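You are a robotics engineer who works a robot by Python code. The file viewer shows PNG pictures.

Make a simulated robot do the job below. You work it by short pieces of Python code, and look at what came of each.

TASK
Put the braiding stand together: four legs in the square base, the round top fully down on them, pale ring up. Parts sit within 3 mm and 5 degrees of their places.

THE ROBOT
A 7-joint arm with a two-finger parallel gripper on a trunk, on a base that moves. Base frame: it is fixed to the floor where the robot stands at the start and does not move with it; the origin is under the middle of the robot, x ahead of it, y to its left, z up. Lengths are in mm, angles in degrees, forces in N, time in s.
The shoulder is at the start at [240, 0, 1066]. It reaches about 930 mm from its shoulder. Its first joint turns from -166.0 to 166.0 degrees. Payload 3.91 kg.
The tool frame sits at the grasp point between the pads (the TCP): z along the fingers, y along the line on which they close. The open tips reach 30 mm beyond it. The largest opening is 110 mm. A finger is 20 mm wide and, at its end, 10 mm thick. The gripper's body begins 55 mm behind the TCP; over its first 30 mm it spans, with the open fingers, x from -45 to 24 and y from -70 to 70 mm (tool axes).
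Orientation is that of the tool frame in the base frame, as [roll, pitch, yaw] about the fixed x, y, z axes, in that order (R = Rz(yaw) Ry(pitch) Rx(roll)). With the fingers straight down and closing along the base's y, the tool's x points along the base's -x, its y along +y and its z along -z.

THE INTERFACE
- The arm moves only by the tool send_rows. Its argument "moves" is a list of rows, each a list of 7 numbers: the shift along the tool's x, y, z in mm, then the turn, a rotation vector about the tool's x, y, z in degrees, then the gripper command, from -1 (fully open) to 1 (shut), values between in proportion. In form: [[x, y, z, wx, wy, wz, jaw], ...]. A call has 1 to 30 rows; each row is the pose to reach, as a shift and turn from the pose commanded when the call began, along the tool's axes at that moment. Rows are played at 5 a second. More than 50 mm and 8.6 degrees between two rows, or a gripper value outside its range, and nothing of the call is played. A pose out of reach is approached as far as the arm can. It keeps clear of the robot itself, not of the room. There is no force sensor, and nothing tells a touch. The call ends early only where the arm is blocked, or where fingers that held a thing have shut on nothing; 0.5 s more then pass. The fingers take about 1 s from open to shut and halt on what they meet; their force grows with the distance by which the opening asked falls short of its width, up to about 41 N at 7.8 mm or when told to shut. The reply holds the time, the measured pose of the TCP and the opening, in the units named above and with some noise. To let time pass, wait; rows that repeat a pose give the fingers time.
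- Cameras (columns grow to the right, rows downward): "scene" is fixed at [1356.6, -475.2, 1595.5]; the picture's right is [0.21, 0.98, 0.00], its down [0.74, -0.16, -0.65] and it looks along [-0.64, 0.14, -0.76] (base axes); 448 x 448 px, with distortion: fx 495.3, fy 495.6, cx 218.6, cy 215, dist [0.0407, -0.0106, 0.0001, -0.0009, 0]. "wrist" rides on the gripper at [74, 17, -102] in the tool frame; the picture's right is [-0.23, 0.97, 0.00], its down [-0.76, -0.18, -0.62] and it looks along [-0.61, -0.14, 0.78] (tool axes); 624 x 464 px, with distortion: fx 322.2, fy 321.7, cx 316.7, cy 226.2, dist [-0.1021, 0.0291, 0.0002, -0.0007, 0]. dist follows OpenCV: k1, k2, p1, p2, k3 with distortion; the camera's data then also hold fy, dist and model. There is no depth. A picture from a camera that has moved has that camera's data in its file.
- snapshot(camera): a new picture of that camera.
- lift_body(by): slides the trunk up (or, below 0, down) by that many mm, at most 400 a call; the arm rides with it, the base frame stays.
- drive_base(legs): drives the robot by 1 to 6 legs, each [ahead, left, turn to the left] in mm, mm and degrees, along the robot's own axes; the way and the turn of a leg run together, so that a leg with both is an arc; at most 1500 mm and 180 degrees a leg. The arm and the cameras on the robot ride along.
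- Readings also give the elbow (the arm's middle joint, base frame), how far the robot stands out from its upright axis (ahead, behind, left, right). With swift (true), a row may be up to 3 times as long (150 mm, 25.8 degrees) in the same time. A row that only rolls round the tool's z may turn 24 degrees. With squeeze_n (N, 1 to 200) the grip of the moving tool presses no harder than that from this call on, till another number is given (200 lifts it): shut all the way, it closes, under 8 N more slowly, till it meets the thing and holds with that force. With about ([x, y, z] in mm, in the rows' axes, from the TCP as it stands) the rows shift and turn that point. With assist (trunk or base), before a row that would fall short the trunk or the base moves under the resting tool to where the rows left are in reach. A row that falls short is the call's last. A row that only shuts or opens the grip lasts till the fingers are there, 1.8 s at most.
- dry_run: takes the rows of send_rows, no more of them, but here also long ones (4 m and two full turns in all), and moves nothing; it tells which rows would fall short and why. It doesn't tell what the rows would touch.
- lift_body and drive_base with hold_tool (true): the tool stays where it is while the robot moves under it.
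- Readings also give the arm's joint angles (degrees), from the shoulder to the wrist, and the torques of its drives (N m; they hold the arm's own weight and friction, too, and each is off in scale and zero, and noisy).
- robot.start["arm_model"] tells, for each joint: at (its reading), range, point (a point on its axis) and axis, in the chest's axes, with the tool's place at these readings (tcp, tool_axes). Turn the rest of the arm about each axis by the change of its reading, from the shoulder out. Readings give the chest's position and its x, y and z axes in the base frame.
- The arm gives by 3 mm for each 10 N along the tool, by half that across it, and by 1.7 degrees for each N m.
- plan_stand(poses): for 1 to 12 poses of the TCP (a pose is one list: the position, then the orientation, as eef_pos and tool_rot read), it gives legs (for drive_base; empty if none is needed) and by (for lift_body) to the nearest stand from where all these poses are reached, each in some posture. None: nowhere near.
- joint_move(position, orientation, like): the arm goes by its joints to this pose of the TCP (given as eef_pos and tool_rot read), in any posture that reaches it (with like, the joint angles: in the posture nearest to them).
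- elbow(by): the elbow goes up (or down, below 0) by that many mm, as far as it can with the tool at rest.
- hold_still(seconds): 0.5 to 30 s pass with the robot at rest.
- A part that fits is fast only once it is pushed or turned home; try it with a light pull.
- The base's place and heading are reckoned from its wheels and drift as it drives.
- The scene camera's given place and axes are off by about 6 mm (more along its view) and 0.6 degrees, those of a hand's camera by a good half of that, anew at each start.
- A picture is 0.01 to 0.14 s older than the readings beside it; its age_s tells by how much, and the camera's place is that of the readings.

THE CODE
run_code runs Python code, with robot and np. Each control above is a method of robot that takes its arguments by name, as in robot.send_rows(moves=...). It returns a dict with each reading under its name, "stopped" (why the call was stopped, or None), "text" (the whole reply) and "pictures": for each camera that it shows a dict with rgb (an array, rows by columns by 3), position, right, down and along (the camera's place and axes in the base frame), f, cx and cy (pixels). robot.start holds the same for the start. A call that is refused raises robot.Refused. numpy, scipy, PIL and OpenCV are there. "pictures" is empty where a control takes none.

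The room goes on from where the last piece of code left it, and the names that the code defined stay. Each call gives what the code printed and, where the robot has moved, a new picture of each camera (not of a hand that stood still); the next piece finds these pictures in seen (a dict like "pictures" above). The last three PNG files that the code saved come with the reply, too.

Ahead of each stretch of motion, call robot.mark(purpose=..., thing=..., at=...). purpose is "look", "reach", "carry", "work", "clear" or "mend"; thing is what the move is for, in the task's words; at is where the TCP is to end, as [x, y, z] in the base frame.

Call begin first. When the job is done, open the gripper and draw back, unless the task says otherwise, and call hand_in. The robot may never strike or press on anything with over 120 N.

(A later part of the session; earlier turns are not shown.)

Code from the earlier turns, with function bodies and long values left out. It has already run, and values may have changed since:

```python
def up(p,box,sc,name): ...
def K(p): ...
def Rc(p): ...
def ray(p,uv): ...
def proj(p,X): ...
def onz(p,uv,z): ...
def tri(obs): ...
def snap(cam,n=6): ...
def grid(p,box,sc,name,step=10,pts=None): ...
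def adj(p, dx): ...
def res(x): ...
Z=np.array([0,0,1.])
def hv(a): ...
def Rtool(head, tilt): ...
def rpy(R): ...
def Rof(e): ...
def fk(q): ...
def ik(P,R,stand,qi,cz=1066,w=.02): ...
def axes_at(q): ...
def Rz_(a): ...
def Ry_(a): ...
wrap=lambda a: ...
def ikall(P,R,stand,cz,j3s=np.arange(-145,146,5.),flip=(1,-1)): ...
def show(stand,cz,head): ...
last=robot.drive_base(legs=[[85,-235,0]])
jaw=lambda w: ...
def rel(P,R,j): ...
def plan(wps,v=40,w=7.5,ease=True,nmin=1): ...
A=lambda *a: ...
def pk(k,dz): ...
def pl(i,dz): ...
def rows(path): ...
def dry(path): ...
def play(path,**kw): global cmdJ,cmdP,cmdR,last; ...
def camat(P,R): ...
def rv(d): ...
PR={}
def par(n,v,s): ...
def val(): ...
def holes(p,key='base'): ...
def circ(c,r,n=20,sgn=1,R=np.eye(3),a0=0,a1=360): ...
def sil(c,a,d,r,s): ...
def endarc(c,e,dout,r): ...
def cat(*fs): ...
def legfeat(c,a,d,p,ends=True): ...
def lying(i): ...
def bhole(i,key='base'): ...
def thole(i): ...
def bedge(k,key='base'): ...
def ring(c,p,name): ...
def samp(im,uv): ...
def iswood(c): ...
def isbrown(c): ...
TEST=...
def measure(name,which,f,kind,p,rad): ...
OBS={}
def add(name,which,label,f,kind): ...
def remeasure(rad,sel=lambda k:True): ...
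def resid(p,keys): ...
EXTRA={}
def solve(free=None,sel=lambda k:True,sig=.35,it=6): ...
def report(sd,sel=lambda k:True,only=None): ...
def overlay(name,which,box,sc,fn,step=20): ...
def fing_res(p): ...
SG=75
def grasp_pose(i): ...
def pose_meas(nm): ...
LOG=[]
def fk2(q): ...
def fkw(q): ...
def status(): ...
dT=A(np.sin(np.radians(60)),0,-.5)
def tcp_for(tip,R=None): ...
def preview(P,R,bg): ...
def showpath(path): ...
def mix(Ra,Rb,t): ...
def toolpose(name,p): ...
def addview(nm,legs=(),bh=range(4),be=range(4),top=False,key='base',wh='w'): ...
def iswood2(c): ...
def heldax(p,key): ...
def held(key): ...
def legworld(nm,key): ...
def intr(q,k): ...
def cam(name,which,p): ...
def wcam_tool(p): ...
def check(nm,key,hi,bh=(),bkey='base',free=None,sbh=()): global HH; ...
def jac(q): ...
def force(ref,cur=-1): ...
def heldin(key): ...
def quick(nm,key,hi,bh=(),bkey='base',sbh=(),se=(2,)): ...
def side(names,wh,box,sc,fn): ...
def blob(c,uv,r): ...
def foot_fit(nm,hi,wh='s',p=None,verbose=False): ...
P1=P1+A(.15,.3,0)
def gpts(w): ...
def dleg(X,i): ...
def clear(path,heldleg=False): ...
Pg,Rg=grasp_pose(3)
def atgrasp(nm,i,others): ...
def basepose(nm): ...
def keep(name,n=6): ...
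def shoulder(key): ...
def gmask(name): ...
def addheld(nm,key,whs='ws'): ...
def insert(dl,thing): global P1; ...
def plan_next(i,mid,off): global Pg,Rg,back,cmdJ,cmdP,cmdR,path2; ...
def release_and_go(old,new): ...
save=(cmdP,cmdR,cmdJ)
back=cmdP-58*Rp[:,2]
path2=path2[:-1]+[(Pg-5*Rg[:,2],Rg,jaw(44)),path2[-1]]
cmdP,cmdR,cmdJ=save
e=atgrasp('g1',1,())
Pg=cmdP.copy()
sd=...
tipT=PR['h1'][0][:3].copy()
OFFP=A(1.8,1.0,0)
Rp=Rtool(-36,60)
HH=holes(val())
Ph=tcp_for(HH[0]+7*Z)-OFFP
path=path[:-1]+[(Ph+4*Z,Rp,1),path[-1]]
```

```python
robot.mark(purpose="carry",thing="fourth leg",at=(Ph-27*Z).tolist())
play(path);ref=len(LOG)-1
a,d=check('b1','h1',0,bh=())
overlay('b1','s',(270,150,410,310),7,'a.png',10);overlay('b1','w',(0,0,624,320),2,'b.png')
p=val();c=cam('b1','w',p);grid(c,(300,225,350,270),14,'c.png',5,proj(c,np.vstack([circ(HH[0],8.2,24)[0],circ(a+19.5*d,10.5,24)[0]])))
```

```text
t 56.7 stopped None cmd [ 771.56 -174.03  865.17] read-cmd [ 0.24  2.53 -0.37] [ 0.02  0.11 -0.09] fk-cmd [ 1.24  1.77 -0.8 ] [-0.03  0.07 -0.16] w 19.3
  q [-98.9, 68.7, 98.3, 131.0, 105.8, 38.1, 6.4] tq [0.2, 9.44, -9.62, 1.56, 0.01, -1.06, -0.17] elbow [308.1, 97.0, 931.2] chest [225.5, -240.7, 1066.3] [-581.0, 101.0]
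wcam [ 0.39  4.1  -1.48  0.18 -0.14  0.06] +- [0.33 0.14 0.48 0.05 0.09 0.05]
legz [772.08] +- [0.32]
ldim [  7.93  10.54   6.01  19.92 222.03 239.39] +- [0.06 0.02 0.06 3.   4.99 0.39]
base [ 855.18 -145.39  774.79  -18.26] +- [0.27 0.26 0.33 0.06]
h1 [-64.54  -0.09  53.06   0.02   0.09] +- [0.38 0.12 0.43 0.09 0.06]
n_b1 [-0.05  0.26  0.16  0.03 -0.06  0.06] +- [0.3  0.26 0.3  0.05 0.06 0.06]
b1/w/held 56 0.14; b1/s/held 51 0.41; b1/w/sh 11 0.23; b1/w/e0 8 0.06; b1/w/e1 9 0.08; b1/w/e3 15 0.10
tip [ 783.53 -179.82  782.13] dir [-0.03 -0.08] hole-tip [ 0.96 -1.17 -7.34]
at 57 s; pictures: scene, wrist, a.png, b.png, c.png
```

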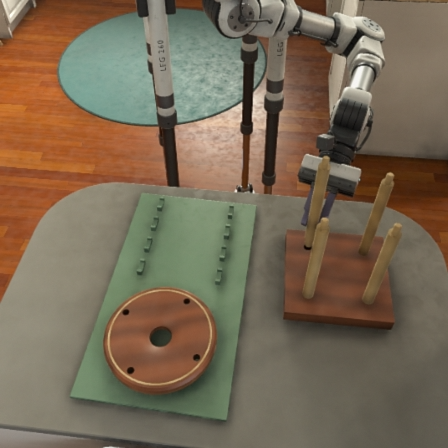

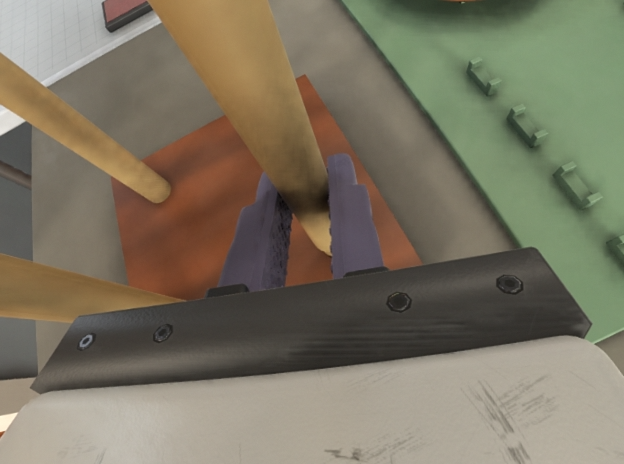

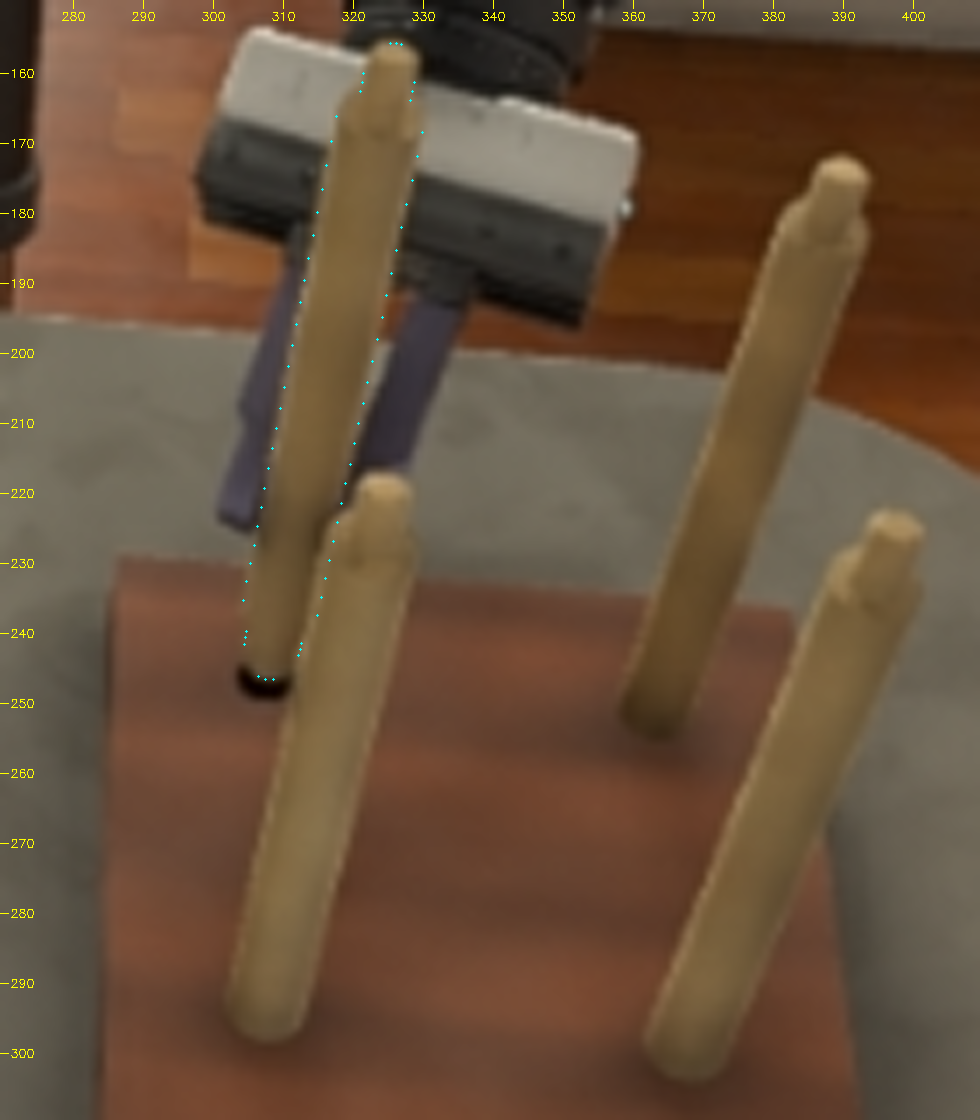

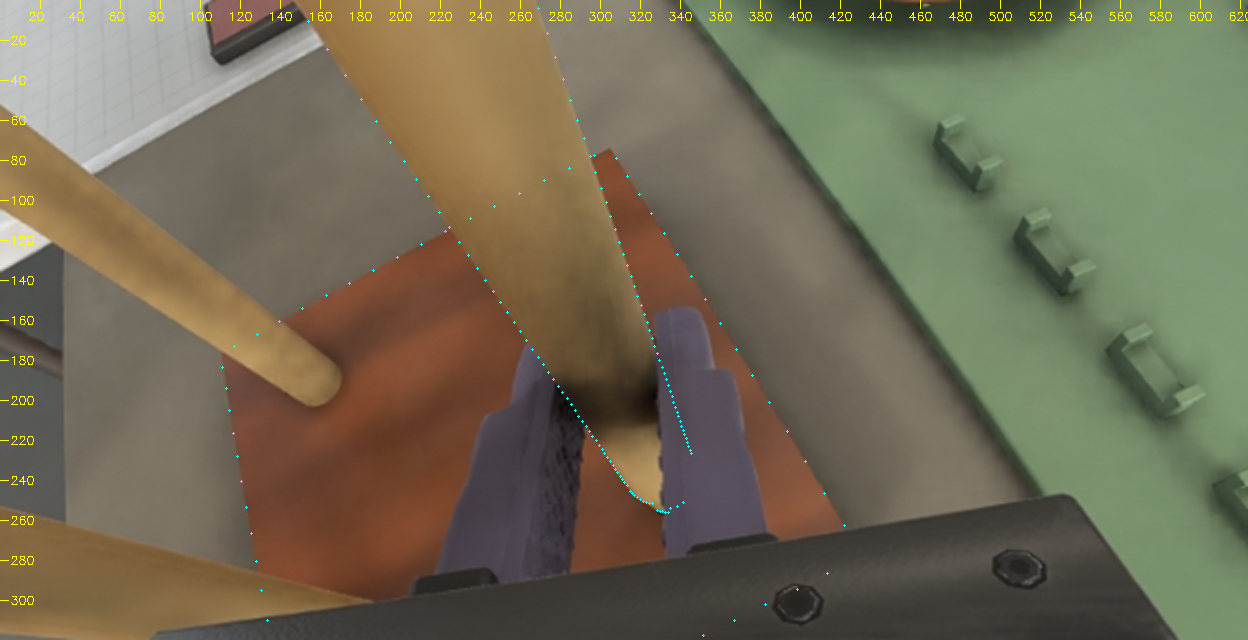

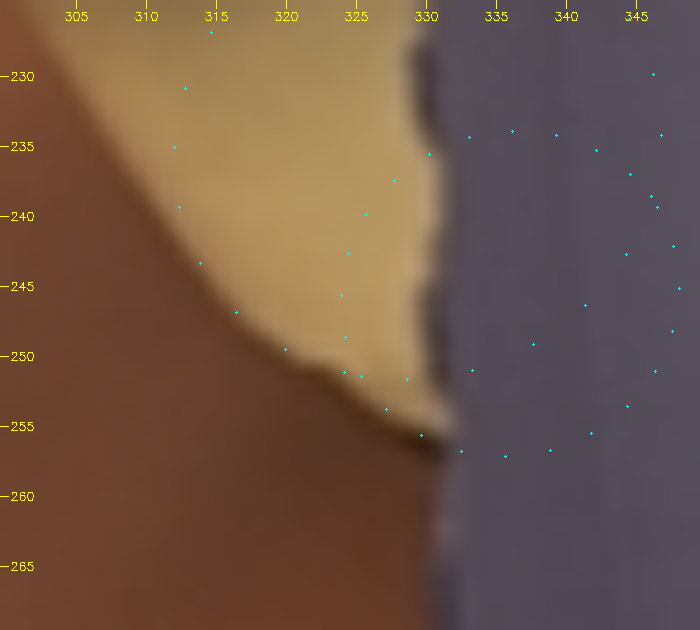

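```python
ok=insert(A(.95,-1.15,-7.3),"fourth leg")
_=quick('j1','h1',0,bh=(),sbh=())
p=val();tc=p['top'][:3];print(p['top'],p['tdim'])
def prof_overlay(prof):
    X=np.vstack([circ(tc+z*Z,r,90 if r>50 else 30)[0] for r,z in prof])
    c=cam('b3','w',p);grid(c,(430,0,624,105),7,'a.png',10,proj(c,X))
    c=cam('g4','w',p);Y=X[((X-c['position'])@c['along'])>.6*np.linalg.norm(X-c['position'],axis=1)];grid(c,(0,100,200,315),5,'b.png',10,proj(c,Y))
    c=cam('v2','w',p);grid(c,(60,100,270,250),6,'c.png',10,proj(c,X))
prof_overlay([(95,0),(100,-5),(100,-20),(19,-10)])
```

```text
t 57.9 stopped None cmd [ 772.51 -175.18  849.87] read-cmd [0.79 1.58 0.53] [0.32 0.26 0.17] fk-cmd [ 1.25  1.38 -0.01] [ 0.25  0.32 -0.06] w 19.3
  q [-98.9, 67.7, 100.1, 130.3, 107.6, 37.6, 6.7] tq [0.75, 9.09, -9.75, 1.82, -0.24, -1.45, -0.16] elbow [311.7, 92.8, 924.6] chest [225.6, -240.5, 1066.3] [-581.0, 101.0]
force [ 1.04 -1.64  0.97]
t 58.7 stopped None cmd [ 772.51 -175.18  834.37] read-cmd [1.09 2.78 2.73] [-0.04 -0.22  0.07] fk-cmd [1.11 1.68 2.72] [-0.03 -0.27 -0.12] w 19.3
  q [-99.6, 66.7, 102.1, 129.5, 108.1, 36.0, 8.6] tq [-0.19, 8.92, -6.4, 0.75, -0.13, 0.04, -0.13] elbow [303.3, 90.1, 918.1] chest [226.1, -240.1, 1067.1] [-581.0, 101.0]
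force [-1.62 -0.82 -5.85]
n_j1 [-0.11 -0.82 -0.29 -0.    0.02 -0.01] +- [0.31 0.2  0.2  0.06 0.07 0.08]
g_j1 [-64.97   0.    53.07  -0.11   0.03] +- [0.57 0.18 0.62 0.18 0.08]
b_j1 [ 855.4  -146.19  774.79  -18.34] +- [0.27 0.25 0.01 0.09]
j1/w/held 60 0.09; j1/s/held 43 0.32; j1/w/e0 9 0.11; j1/w/e1 9 0.07; j1/w/e3 16 0.13; j1/s/e2 9 0.11
tip-hole [ -0.22  -0.38 -20.17] dir [-0.13 -0.04] slip -0.38673135828580424 base moved [ 0.22 -0.8   0.   -0.07]
[ 923.95 -502.03  792.88   -0.69] [89.8   6.04  0.19]
at 59 s; pictures: scene, wrist, a.png, b.png, c.png
```

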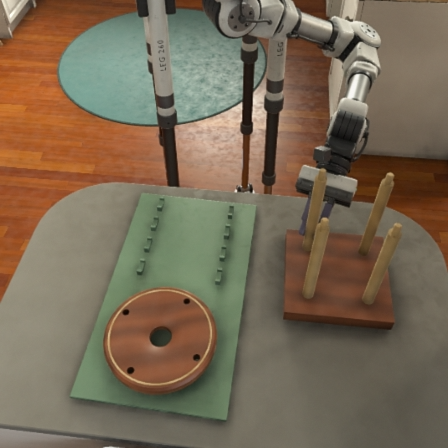

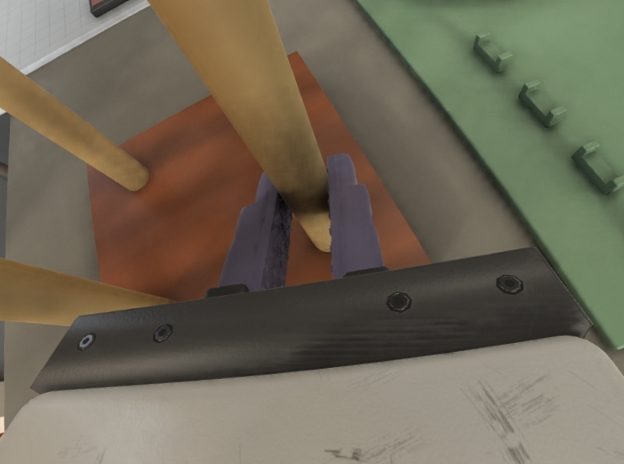

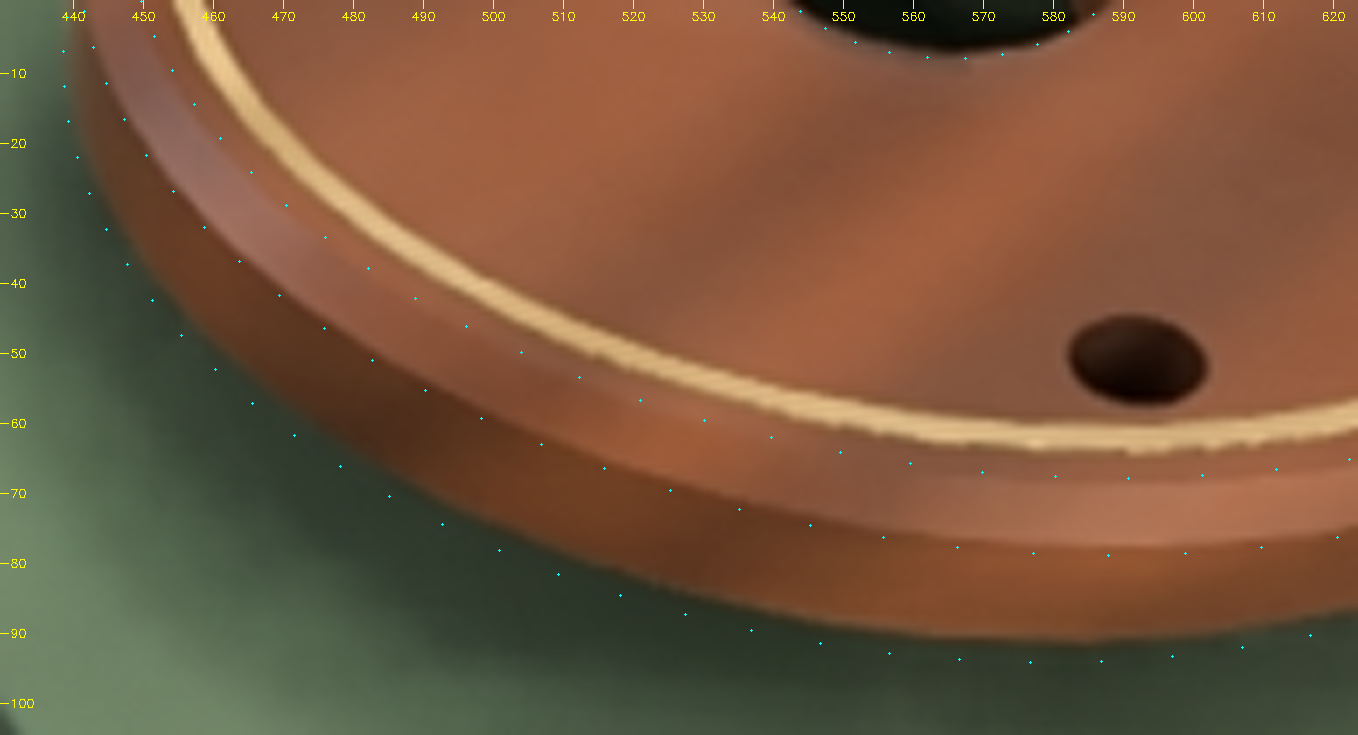

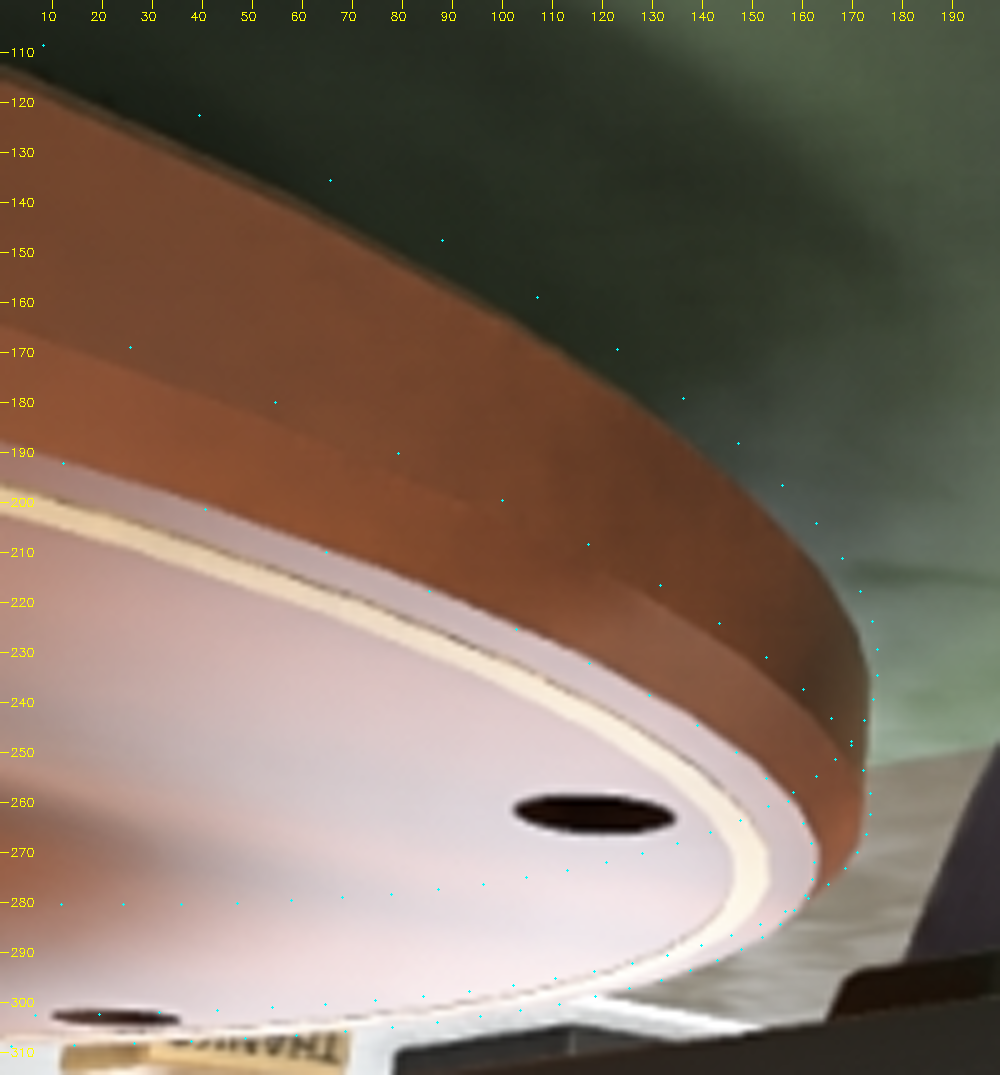

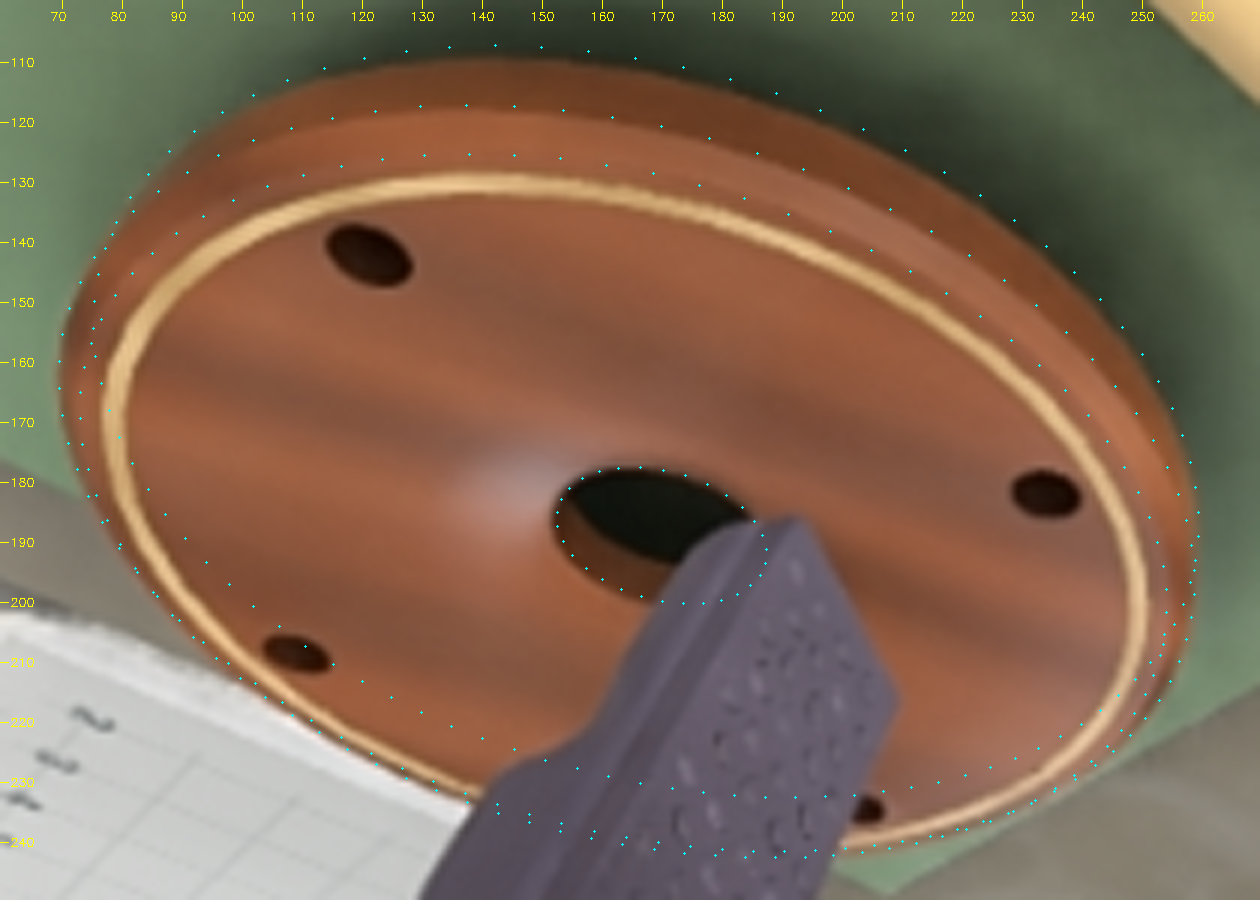

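```python
STAND=[0,1,2,3]
Rt=Rtool(p['top'][3]-90,0);Pt=tc+58*Rt[:,1];Pt[2]=792;Pt=Pt-A(1,1,0.3);print(Pt)
save=(cmdP,cmdR,cmdJ);cmdP=P1-21*Z;cmdJ=jaw(44);back=cmdP-62*Rp[:,2]
pathA=[(cmdP-s*Rp[:,2],Rp,jaw(w)) for s,w in ((14,46),(42,52),(62,56))]
cmdP=back;cmdJ=jaw(56)
pathB=plan([(A(705,-225,880),mix(Rp,Rt,.15),jaw(62)),(A(745,-385,885),mix(Rp,Rt,.55),jaw(85)),(Pt+58*Z,Rt,jaw(100))],v=34,w=8)
cmdP,cmdR,cmdJ=save;clear(pathA+pathB+[(Pt,Rt,jaw(100))]);print(dry(pathA+pathB+[(Pt,Rt,jaw(100)),(Pt+250*Z,Rt,0),(A(800,-128,1045),Rtool(-108.3,0),0),(A(800,-128,990),Rtool(-108.3,0),0)]))
```

```text
[ 864.95 -502.34  791.7 ]
[ 763. -168.  844.] j0.16 fing 10 body 35 zmin f 820 b 832 forearm 140 q [-103.   63.  100.  131.  107.   41.   12.]
[ 743. -154.  858.] j0.05 fing 20 body 52 zmin f 834 b 846 forearm 161 q [-106.   67.  100.  133.  102.   40.   14.]
[ 729. -144.  868.] j-0.02 fing 34 body 66 zmin f 844 b 856 forearm 176 q [-109.   70.  100.  135.   97.   38.   16.]
[ 722. -159.  871.] j-0.04 fing 23 body 71 zmin f 846 b 860 forearm 178 q [-108.   72.  100.  137.  100.   39.   12.]
[ 710. -190.  876.] j-0.08 fing 15 body 71 zmin f 849 b 869 forearm 167 q [-105.   76.  100.  141.  104.   39.    5.]
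[ 705. -221.  880.] j-0.12 fing 31 body 49 zmin f 851 b 876 forearm 152 q [-99.  82. 100. 144. 109.  39.  -4.]
[ 707. -253.  881.] j-0.20 fing 45 body 35 zmin f 850 b 883 forearm 133 q [-90.  91. 100. 144. 112.  37. -13.]
[ 712. -286.  883.] j-0.28 fing 62 body 44 zmin f 849 b 890 forearm 115 q [-81.  99. 100. 143. 112.  37. -20.]
[ 721. -319.  884.] j-0.36 fing 78 body 54 zmin f 849 b 897 forearm 104 q [-71. 105. 100. 141. 109.  37. -22.]
[ 731. -350.  885.] j-0.45 fing 104 body 68 zmin f 848 b 903 forearm 99 q [-62. 109. 100. 136. 103.  40. -20.]
[ 742. -379.  885.] j-0.53 fing 134 body 96 zmin f 847 b 909 forearm 90 q [-54. 111. 100. 131.  96.  43. -16.]
[ 756. -405.  884.] j-0.59 fing 160 body 130 zmin f 846 b 914 forearm 77 q [-46. 110. 100. 125.  90.  49.  -9.]
[ 774. -429.  880.] j-0.64 fing 176 body 149 zmin f 843 b 916 forearm 63 q [-39. 108. 100. 118.  85.  56.  -2.]
[ 796. -452.  873.] j-0.69 fing 198 body 171 zmin f 837 b 915 forearm 49 q [-32. 105. 100. 108.  83.  63.   5.]
[ 822. -474.  865.] j-0.74 fing 224 body 197 zmin f 831 b 912 forearm 39 q [-24. 102. 100.  98.  81.  71.  12.]
[ 850. -493.  855.] j-0.79 fing 253 body 217 zmin f 823 b 907 forearm 38 q [-17.  98. 100.  86.  81.  78.  21.]
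[ 865. -502.  850.] j-0.82 fing 267 body 230 zmin f 820 b 905 forearm 42 q [-13.  97. 100.  79.  81.  82.  26.]
[ 865. -502.  792.] j-0.82 fing 267 body 230 zmin f 762 b 847 forearm 39 q [-13.  90. 100.  78.  88.  80.  25.]
every row is in reach
at 59 s; pictures: scene, wrist
```

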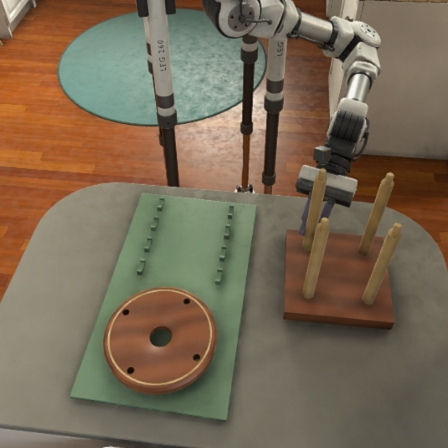

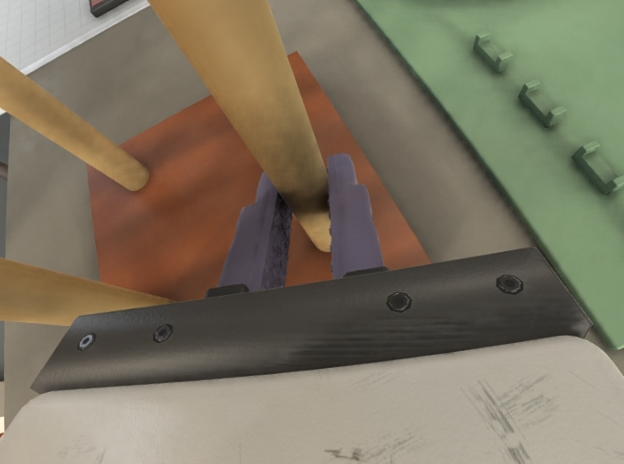

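```python
robot.mark(purpose="clear",thing="fourth leg",at=back.tolist())
play([(P1-21*Z,Rp,1),(P1-21*Z,Rp,jaw(44))]);assert last['width']>38
play([(P,R,jaw(44)) for P,R,j in pathA])
keep('r1',8)
par('base2',PR['base'][0],A(2,2,1,1));EXTRA['bz']=lambda p:(p['base2'][2]-p['base'][2])/.02
for i in range(4): par(f'st{i}',np.zeros(5),A(.35,.35,1,1,1))
def stax(p,i):
    s=p[f'st{i}'];d=A(np.radians(s[3]),np.radians(s[4]),1);d/=np.linalg.norm(d);return holes(p,'base2')[i]+s[:3]-19.6*d,d
def standing(i):
    def f(c,p,name):
        a,d=stax(p,i);r1,r,r2,s1,s2,L=p['ldim'];w=c['position']-a;az=np.degrees(np.arctan2(w[1],w[0]))
        return cat(sil(c,a,d,r,np.linspace(s1+6,s2-6,24)),sil(c,a,d,r2,L-A(5,8,11)),endarc(c,a+L*d,d,r2-2.5),circ(a+19.6*d,r,7,a0=az-60,a1=az+60))
    return f
for i in range(4):
    add('r1','w',f'st{i}',standing(i),'held');add('r1','s',f'st{i}',standing(i),'held')
addview('r1',bh=(),key='base2');addview('r1',bh=(),key='base2',wh='s')
for nm,ii in (('b3',(2,)),('b2',(3,)),('b1',(1,2))):
    for i in ii: add(nm,'w',f'st{i}',standing(i),'held')
new=lambda k:k[0]=='r1' or k[2].startswith('st')
for rad in (5,3): remeasure(rad,new);sd=solve(['n_r1','base2']+[f'st{i}' for i in range(4)],new)
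remeasure(1.5,new);sd=solve();report(sd,new,lambda k:k in('n_r1','base','base2','top') or k.startswith('st'))
p=val();TIPS=np.array([stax(p,i)[0]+239.3*stax(p,i)[1] for i in range(4)]);print(TIPS,TIPS-holes(p,'base2'))
overlay('r1','s',(270,155,415,335),6,'a.png',10);overlay('r1','w',(0,0,624,320),2,'b.png')
```

```text
t 59.5 stopped None cmd [ 772.51 -175.18  836.87] read-cmd [1.89 1.68 0.13] [-0.08 -0.19  0.09] fk-cmd [ 1.81  0.89 -0.53] [-0.1  -0.11 -0.08] w 44.2
  q [-99.4, 66.6, 102.1, 129.4, 108.3, 36.1, 8.3] tq [-0.52, 9.57, -9.2, 1.75, -0.14, -1.03, -0.11] elbow [304.8, 84.2, 915.4] chest [226.5, -240.1, 1066.8] [-581.0, 101.0]
t 60.7 stopped None cmd [ 729.07 -143.62  867.87] read-cmd [-1.37  0.52 -0.27] [-0.08 -0.19  0.09] fk-cmd [ 0.17  0.78 -0.45] [ 0.   -0.13 -0.12] w 44.2
  q [-108.8, 71.5, 100.5, 134.7, 96.6, 36.8, 16.0] tq [0.15, 8.86, -9.16, 0.54, -0.28, -0.97, -0.08] elbow [247.7, 91.4, 945.6] chest [224.9, -240.3, 1066.3] [-581.0, 101.0]
base [ 855.13 -145.4   774.76  -18.27] +- [0.25 0.25 0.3  0.05]
top [ 923.9  -502.17  792.82   -0.7 ] +- [0.29 0.44 0.34 0.07]
n_r1 [ 0.51  0.12 -0.15  0.02 -0.04  0.04] +- [0.25 0.25 0.28 0.05 0.06 0.05]
base2 [ 855.12 -145.58  774.76  -18.26] +- [0.27 0.26 0.31 0.08]
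st0 [-0.37 -0.17  0.96  0.25 -0.15] +- [0.18 0.15 0.36 0.18 0.11]
st1 [-0.51  0.32 -0.33 -0.11  0.1 ] +- [0.24 0.15 0.5  0.11 0.07]
st2 [-0.05 -0.24  0.48 -0.3  -0.06] +- [0.18 0.12 0.2  0.09 0.06]
st3 [-0.15 -0.18  0.55  0.24 -0.06] +- [0.19 0.15 0.24 0.14 0.11]
r1/w/st0 33 0.18; r1/s/st0 47 0.46; r1/w/st1 33 0.15; r1/s/st1 51 0.52; r1/w/st2 38 0.11; r1/s/st2 61 0.39; r1/w/st3 11 0.13; r1/s/st3 53 0.36; r1/w/e0 10 0.03; r1/w/e1 10 0.04; r1/w/e2 5 0.09; r1/w/e3 11 0.05; r1/s/e0 16 0.09; r1/s/e1 9 0.08; r1/s/e2 10 0.30; r1/s/e3 11 0.75; b3/w/st2 18 0.33; b2/w/st3 21 0.19; b1/w/st1 13 0.71; b1/w/st2 37 0.12
[[ 785.01 -181.94  995.41]
 [ 818.54  -74.15  994.14]
 [ 924.64 -110.41  994.94]
 [ 891.51 -216.69  995.01]] [[  0.61  -0.73 220.65]
 [ -0.95   0.71 219.37]
 [ -1.21  -0.46 220.18]
 [  0.76  -0.39 220.25]]
at 61 s; pictures: scene, wrist, a.png, b.png
```

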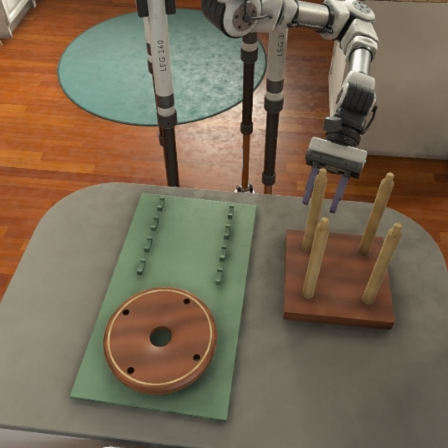

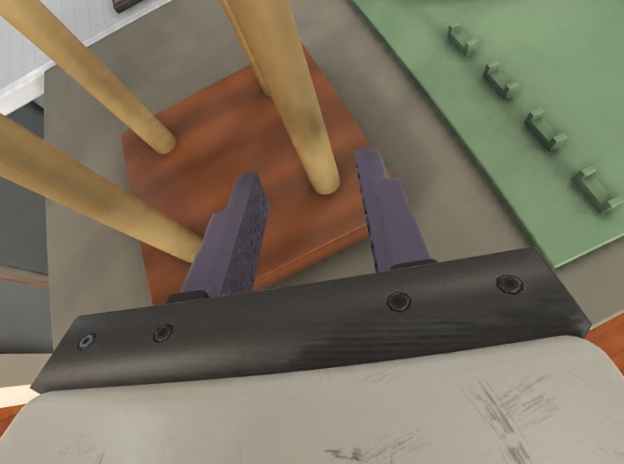

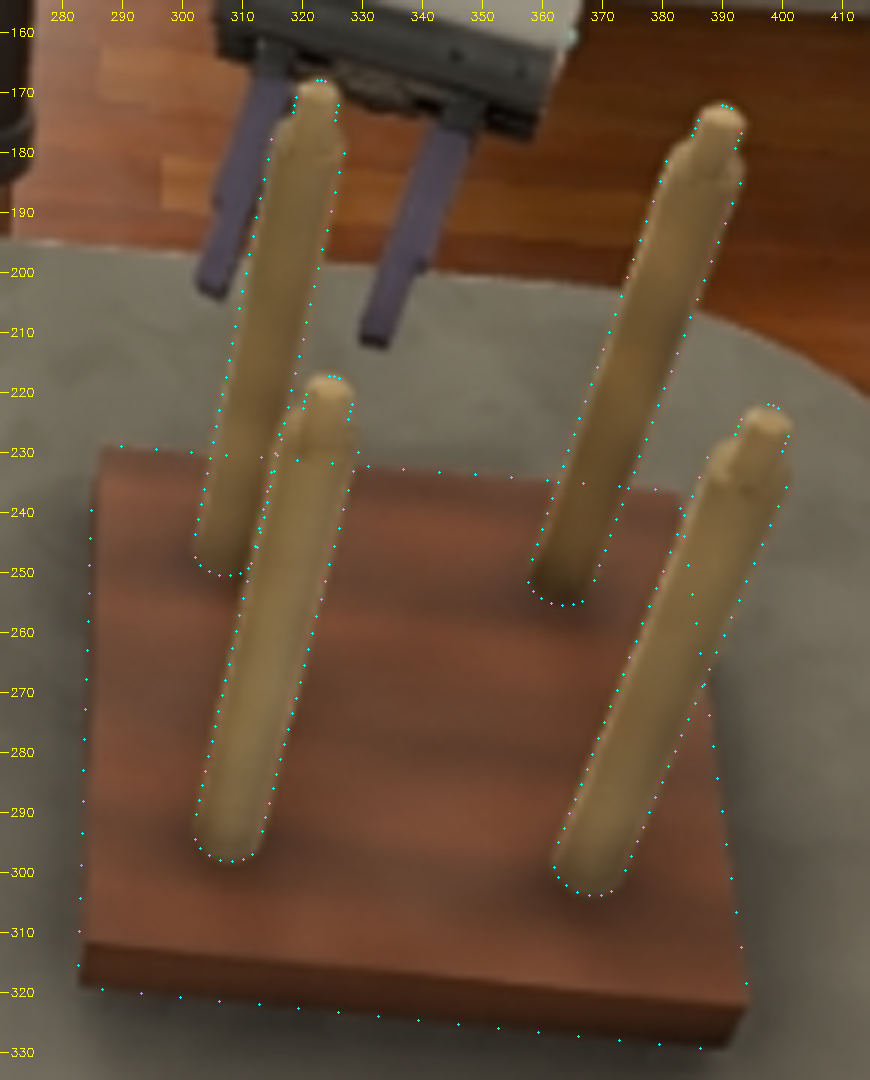

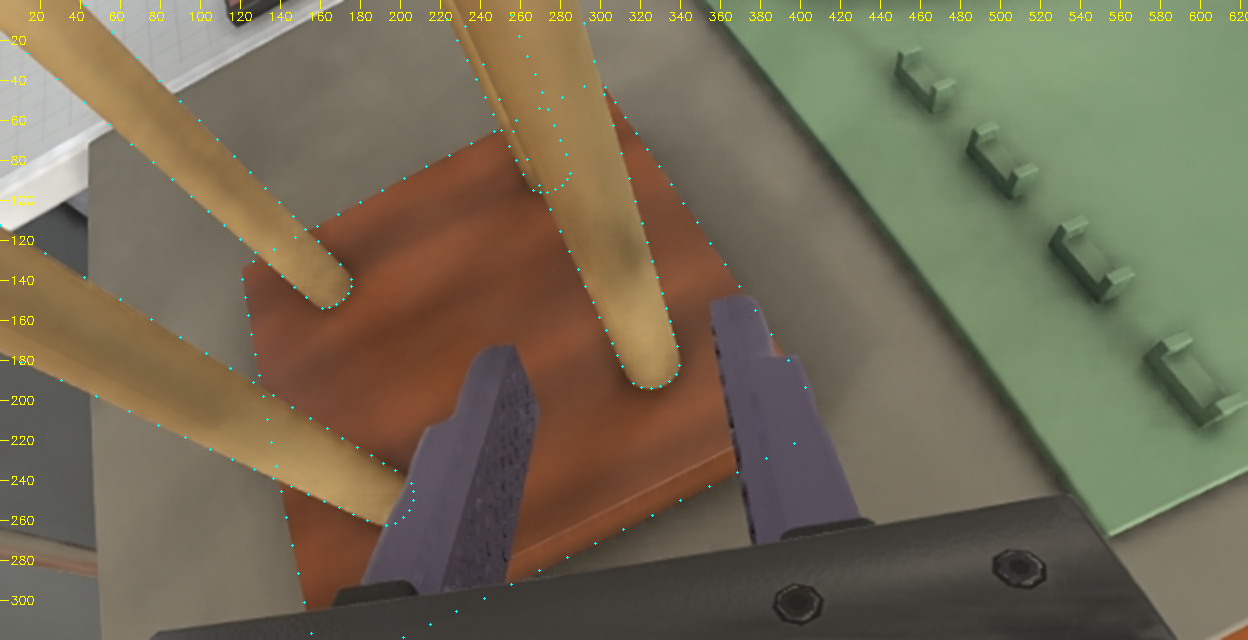

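```python
pathB=plan([(A(690,-235,868),Rtool(-58,52),jaw(50)),(A(735,-395,885),Rtool(-78,30),jaw(80)),(Pt+58*Z,Rt,jaw(100))],v=34,w=8)
clear(pathB);print(dry(pathB+[(Pt,Rt,jaw(100))]))
for P,R,j in pathB[-6:]+[(Pt,Rt,0)]:
    W=P-205*R[:,2];print([(int(q[2]),int(e_[2]),round(min(dleg(np.linspace(W,e_,30),i) for i in STAND))) for m,q,e_ in ikall(P,R,(87,-239.3,0),1066,np.arange(60,125,10.),(1,))])
```

```text
[ 719. -159.  868.] j0.18 fing 24 body 71 zmin f 844 b 857 forearm 177 q [-108.   71.  100.  136.   95.   40.   18.]
[ 701. -190.  868.] j0.14 fing 28 body 71 zmin f 843 b 860 forearm 170 q [-106.   73.  100.  138.   91.   42.   22.]
[ 691. -221.  868.] j0.11 fing 49 body 46 zmin f 842 b 864 forearm 150 q [-101.   77.  100.  139.   87.   43.   24.]
[ 691. -253.  869.] j0.03 fing 63 body 36 zmin f 841 b 869 forearm 123 q [-93.  83. 100. 139.  86.  41.  21.]
[ 696. -287.  872.] j-0.08 fing 70 body 44 zmin f 843 b 878 forearm 96 q [-84.  91. 100. 139.  87.  38.  15.]
[ 705. -321.  877.] j-0.19 fing 85 body 45 zmin f 847 b 888 forearm 77 q [-74.  99. 100. 137.  85.  36.  10.]
[ 717. -355.  882.] j-0.30 fing 112 body 63 zmin f 851 b 899 forearm 73 q [-65. 105. 100. 133.  81.  37.   9.]
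[ 730. -384.  885.] j-0.41 fing 144 body 87 zmin f 854 b 907 forearm 68 q [-56. 107. 100. 128.  76.  40.  11.]
[ 744. -410.  884.] j-0.50 fing 168 body 112 zmin f 853 b 913 forearm 64 q [-48. 108. 100. 122.  75.  46.  11.]
[ 764. -434.  881.] j-0.57 fing 185 body 144 zmin f 849 b 916 forearm 55 q [-40. 107. 100. 116.  75.  54.  11.]
[ 788. -456.  875.] j-0.64 fing 205 body 173 zmin f 842 b 916 forearm 46 q [-32. 105. 100. 107.  76.  62.  13.]
[ 817. -476.  866.] j-0.71 fing 229 body 194 zmin f 834 b 913 forearm 38 q [-25. 102. 100.  97.  78.  70.  17.]
[ 848. -494.  856.] j-0.78 fing 255 body 218 zmin f 825 b 908 forearm 37 q [-17.  98. 100.  86.  80.  78.  22.]
[ 865. -502.  850.] j-0.82 fing 267 body 230 zmin f 820 b 905 forearm 42 q [-13.  97. 100.  79.  81.  82.  26.]
every row is in reach
[(60, 838, 117), (70, 888, 109), (80, 966, 108), (90, 1069, 122), (100, 1171, 141), (110, 1248, 153), (120, 1297, 158)]
[(60, 862, 113), (70, 912, 100), (80, 985, 98), (90, 1076, 118), (100, 1165, 146), (110, 1235, 169), (120, 1282, 182)]
[(60, 884, 107), (70, 932, 91), (80, 997, 87), (90, 1074, 110), (100, 1150, 145), (110, 1214, 175), (120, 1259, 196)]
[(60, 905, 105), (70, 949, 87), (80, 1005, 80), (90, 1068, 102), (100, 1132, 139), (110, 1187, 173), (120, 1230, 201)]
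[(60, 926, 108), (70, 964, 91), (80, 1010, 82), (90, 1061, 99), (100, 1112, 132), (110, 1158, 167), (120, 1197, 198)]
[(60, 937, 113), (70, 971, 97), (80, 1012, 88), (90, 1057, 101), (100, 1102, 130), (110, 1144, 164), (120, 1179, 195)]
[(60, 901, 126), (70, 932, 108), (80, 970, 93), (90, 1012, 86), (100, 1057, 99), (110, 1099, 126), (120, 1137, 157)]
at 61 s; pictures: scene, wrist
```

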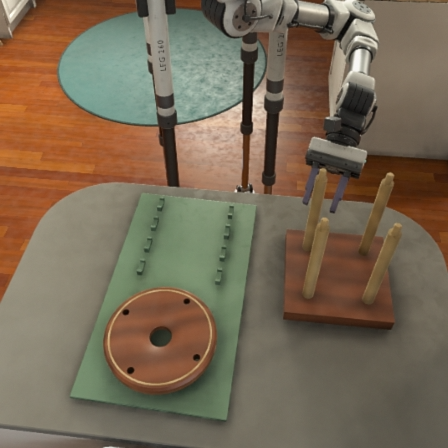

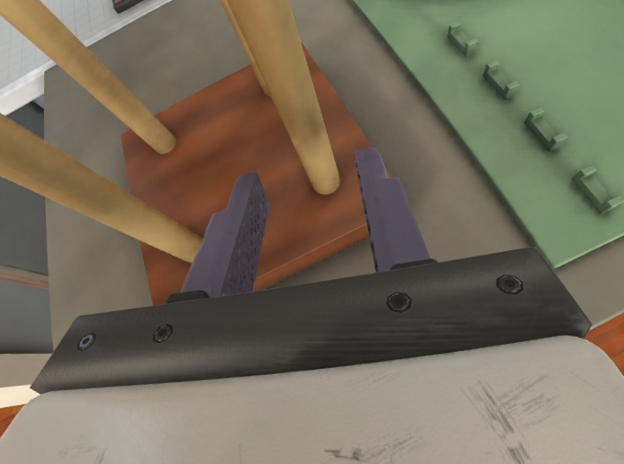

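```python
robot.mark(purpose="reach",thing="round top",at=Pt.tolist())
play(pathB)
keep('t0');addview('t0',bh=(),be=(),top=True)
for i in range(4): add('t0','s',f'st{i}',standing(i),'held')
for rad in (6,3): remeasure(rad,lambda k:k[0]=='t0');sd=solve(['n_t0'],lambda k:k[0]=='t0')
remeasure(1.5,lambda k:k[0]=='t0');sd=solve();report(sd,lambda k:k[0]=='t0',lambda k:k in('n_t0','base2','top','tdim','bdim','wcam') or k.startswith('st'))
p=val();P,R=toolpose('t0',p);print('top in tool',R.T@(p['top'][:3]-P))
overlay('t0','w',(0,0,624,320),2,'a.png')
```

```text
t 64.2 stopped None cmd [ 864.95 -502.34  849.7 ] read-cmd [2.05 1.34 1.8 ] [ 0.2  -0.   -0.01] fk-cmd [1.99 0.94 1.85] [ 0.04  0.17 -0.12] w 101.3
  q [-12.8, 96.7, 99.7, 78.6, 81.3, 82.0, 26.2] tq [-0.77, 18.16, -9.93, -3.43, 0.08, -0.04, -0.18] elbow [681.2, -194.8, 1101.8] chest [224.8, -240.3, 1066.4] [-581.0, 101.0]
wcam [ 0.32  4.05 -1.19  0.17 -0.14  0.06] +- [0.31 0.13 0.45 0.05 0.08 0.05]
bdim [55.97 99.69  8.11 27.99] +- [0.07 0.13 0.04 0.25]
top [ 923.79 -502.22  792.81   -0.7 ] +- [0.27 0.37 0.33 0.06]
tdim [89.84  6.22  0.21] +- [0.11 0.03 0.08]
base2 [ 855.06 -145.62  774.76  -18.26] +- [0.26 0.26 0.3  0.08]
st0 [-0.43 -0.15  1.14  0.33 -0.14] +- [0.16 0.14 0.31 0.14 0.09]
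st1 [-0.6   0.28 -0.13 -0.04  0.12] +- [0.21 0.14 0.41 0.1  0.07]
st2 [-0.1  -0.26  0.49 -0.24 -0.06] +- [0.16 0.12 0.17 0.08 0.06]
st3 [-0.2  -0.13  0.68  0.25 -0.05] +- [0.18 0.14 0.2  0.11 0.09]
n_t0 [ 0.52  0.17 -0.16  0.07  0.01 -0.01] +- [0.23 0.34 0.25 0.06 0.06 0.05]
t0/w/ring 25 0.06; t0/w/t0 16 0.42; t0/w/t1 16 0.09; t0/w/t3 16 0.15; t0/s/st0 44 0.76; t0/s/st1 50 0.55; t0/s/st2 62 0.42; t0/s/st3 52 0.39
top in tool [  0.8  -56.86  58.4 ]
at 64 s; pictures: scene, wrist, a.png
```

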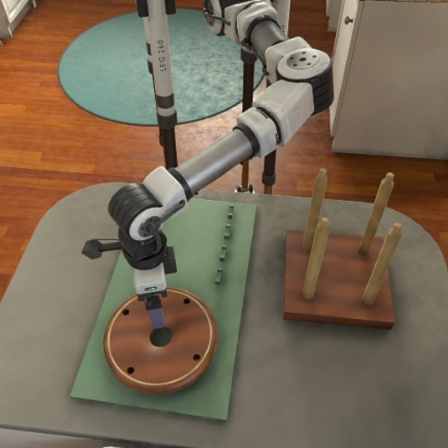

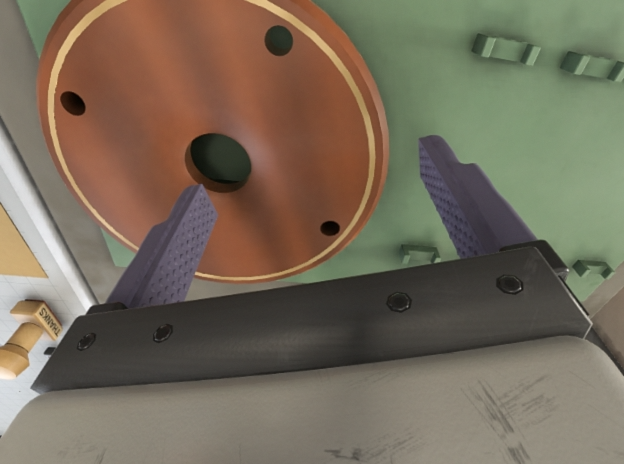

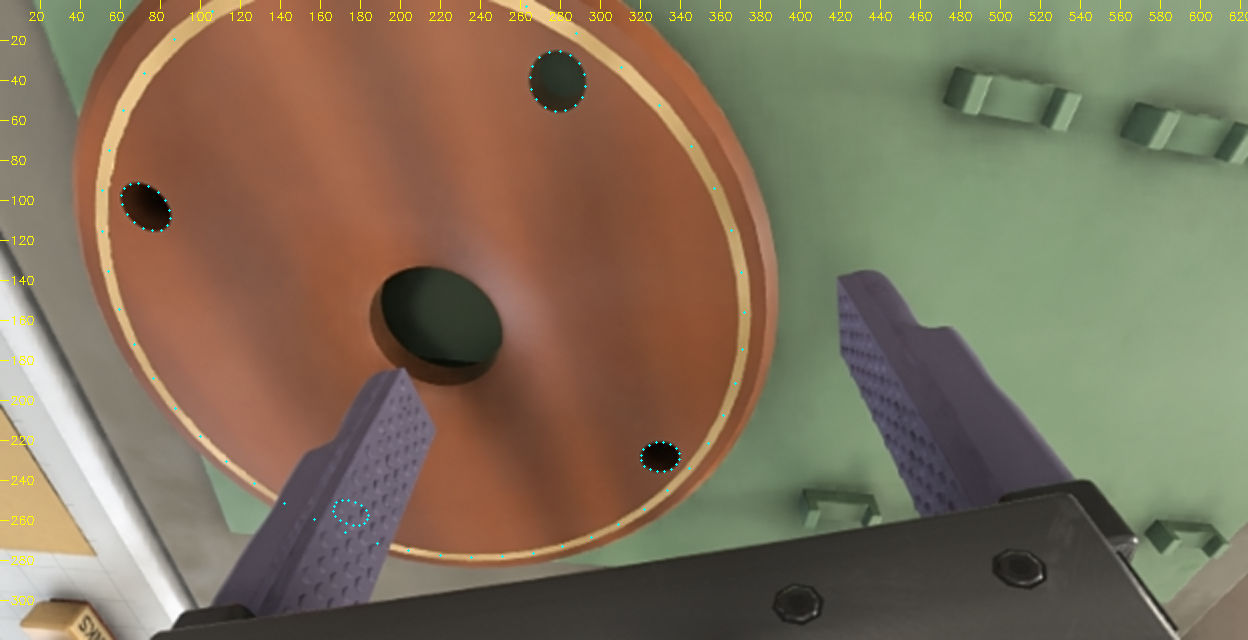

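```python
print('support edge',onz(cam('t0','w',p),[(212,179),(236,179)],752.5)-p['top'][:3])
e=R.T@(p['top'][:3]-P);Pt=cmdP+Rt@(e-A(0,-58,.5));print(Pt)
ok=play([(Pt+z*Z,Rt,jaw(100)) for z in (48,30,14,4,0)]);ref=len(LOG)-1
if ok and abs(last['eef_pos'][2]-Pt[2])<4:
    play([(Pt,Rt,1)])
keep('t1')
def topw(p,name,key):
    P,R=toolpose(name,p);h=p[key];return P+R@h[:3],R@rv(h[3:])@np.diag([1.,-1,-1])
def tholes(p,name,key):
    c,B=topw(p,name,key);d=p['bdim'][0];return np.array([c+B@A(i*d,j*d,0) for i,j in ((1,-1),(-1,-1),(-1,1),(1,1))]),B
def hring(key):
    def f(c,p,name): o,B=topw(p,name,key);return circ(o+p['tdim'][2]*B[:,2],p['tdim'][0],96,1,B)
    return f
def hhole(key,i):
    def f(c,p,name): X,B=tholes(p,name,key);return circ(X[i],p['tdim'][1],16,-1,B)
    return f
def addtop(nm,key):
    for wh in 'ws':
        for i in range(4): add(nm,wh,f'T{i}',hhole(key,i),'hole')
    add(nm,'s','ring',hring(key),'ridge')
    for sg in (1,-1):
        def f(c,p,name,sg=sg): o,B=topw(p,name,key);return circ(o+p['tdim'][2]*B[:,2],p['tdim'][0]+sg*p['rw'][0],96,sg,B)
        add(nm,'w',f'ring{sg}',f,'ring')
TEST['ring']=lambda i,o:(i[...,1]>o[...,1]+25)
par('rw',1.5,.5);par('T1',[0,-58,.5,0,0,0],A(3,3,3,2,2,2));addtop('t1','T1');addview('t1',bh=(),key='base2')
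for rad in (8,4,1.5): remeasure(rad,lambda k:k[0]=='t1');sd=solve(['n_t1','T1','rw'],lambda k:k[0]=='t1')
report(sd,lambda k:k[0]=='t1');overlay('t1','w',(0,0,624,320),2,'a.png')
```

```text
support edge [[ 23.48  23.32 -40.31]
 [  6.38  27.74 -40.31]]
[ 863.81 -503.12  791.8 ]
t 65.5 stopped None cmd [ 863.81 -503.12  791.8 ] read-cmd [-0.21  2.02  1.5 ] [ 0.2  -0.   -0.01] fk-cmd [1.21 1.45 0.68] [ 0.06  0.12 -0.07] w 101.3
  q [-12.1, 92.3, 103.3, 78.0, 84.8, 77.6, 25.7] tq [-0.67, 17.85, -9.73, -2.76, 0.05, -0.03, -0.14] elbow [684.3, -199.5, 1074.0] chest [224.8, -240.3, 1066.4] [-581.0, 101.0]
t 66.9 stopped None cmd [ 863.81 -503.12  791.8 ] read-cmd [-0.41  2.12  1.5 ] [ 0.2  -0.   -0.01] fk-cmd [0.89 1.29 0.62] [ 0.1   0.05 -0.09] w 81.1
  q [-12.1, 92.3, 103.3, 78.1, 84.9, 77.6, 25.6] tq [-0.5, 17.97, -10.18, -3.31, -0.13, 0.11, 0.04] elbow [684.3, -199.5, 1074.0] chest [224.7, -240.3, 1066.4] [-581.0, 101.0]
n_t1 [-0.03 -0.22 -0.28  0.   -0.   -0.02] +- [0.21 0.1  0.4  0.08 0.07 0.06]
T1 [ -0.14 -59.21  -0.56   0.11   0.12   0.1 ] +- [0.03 0.03 0.07 0.05 0.11 0.05]
rw [1.55] +- [0.02]
t1/w/T0 16 0.77; t1/s/T0 15 0.34; t1/s/T1 14 0.44; t1/s/T2 16 0.40; t1/s/T3 16 0.32; t1/s/ring 73 0.07; t1/w/ring1 29 0.33; t1/w/ring-1 37 0.34
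at 67 s; pictures: scene, wrist, a.png
```

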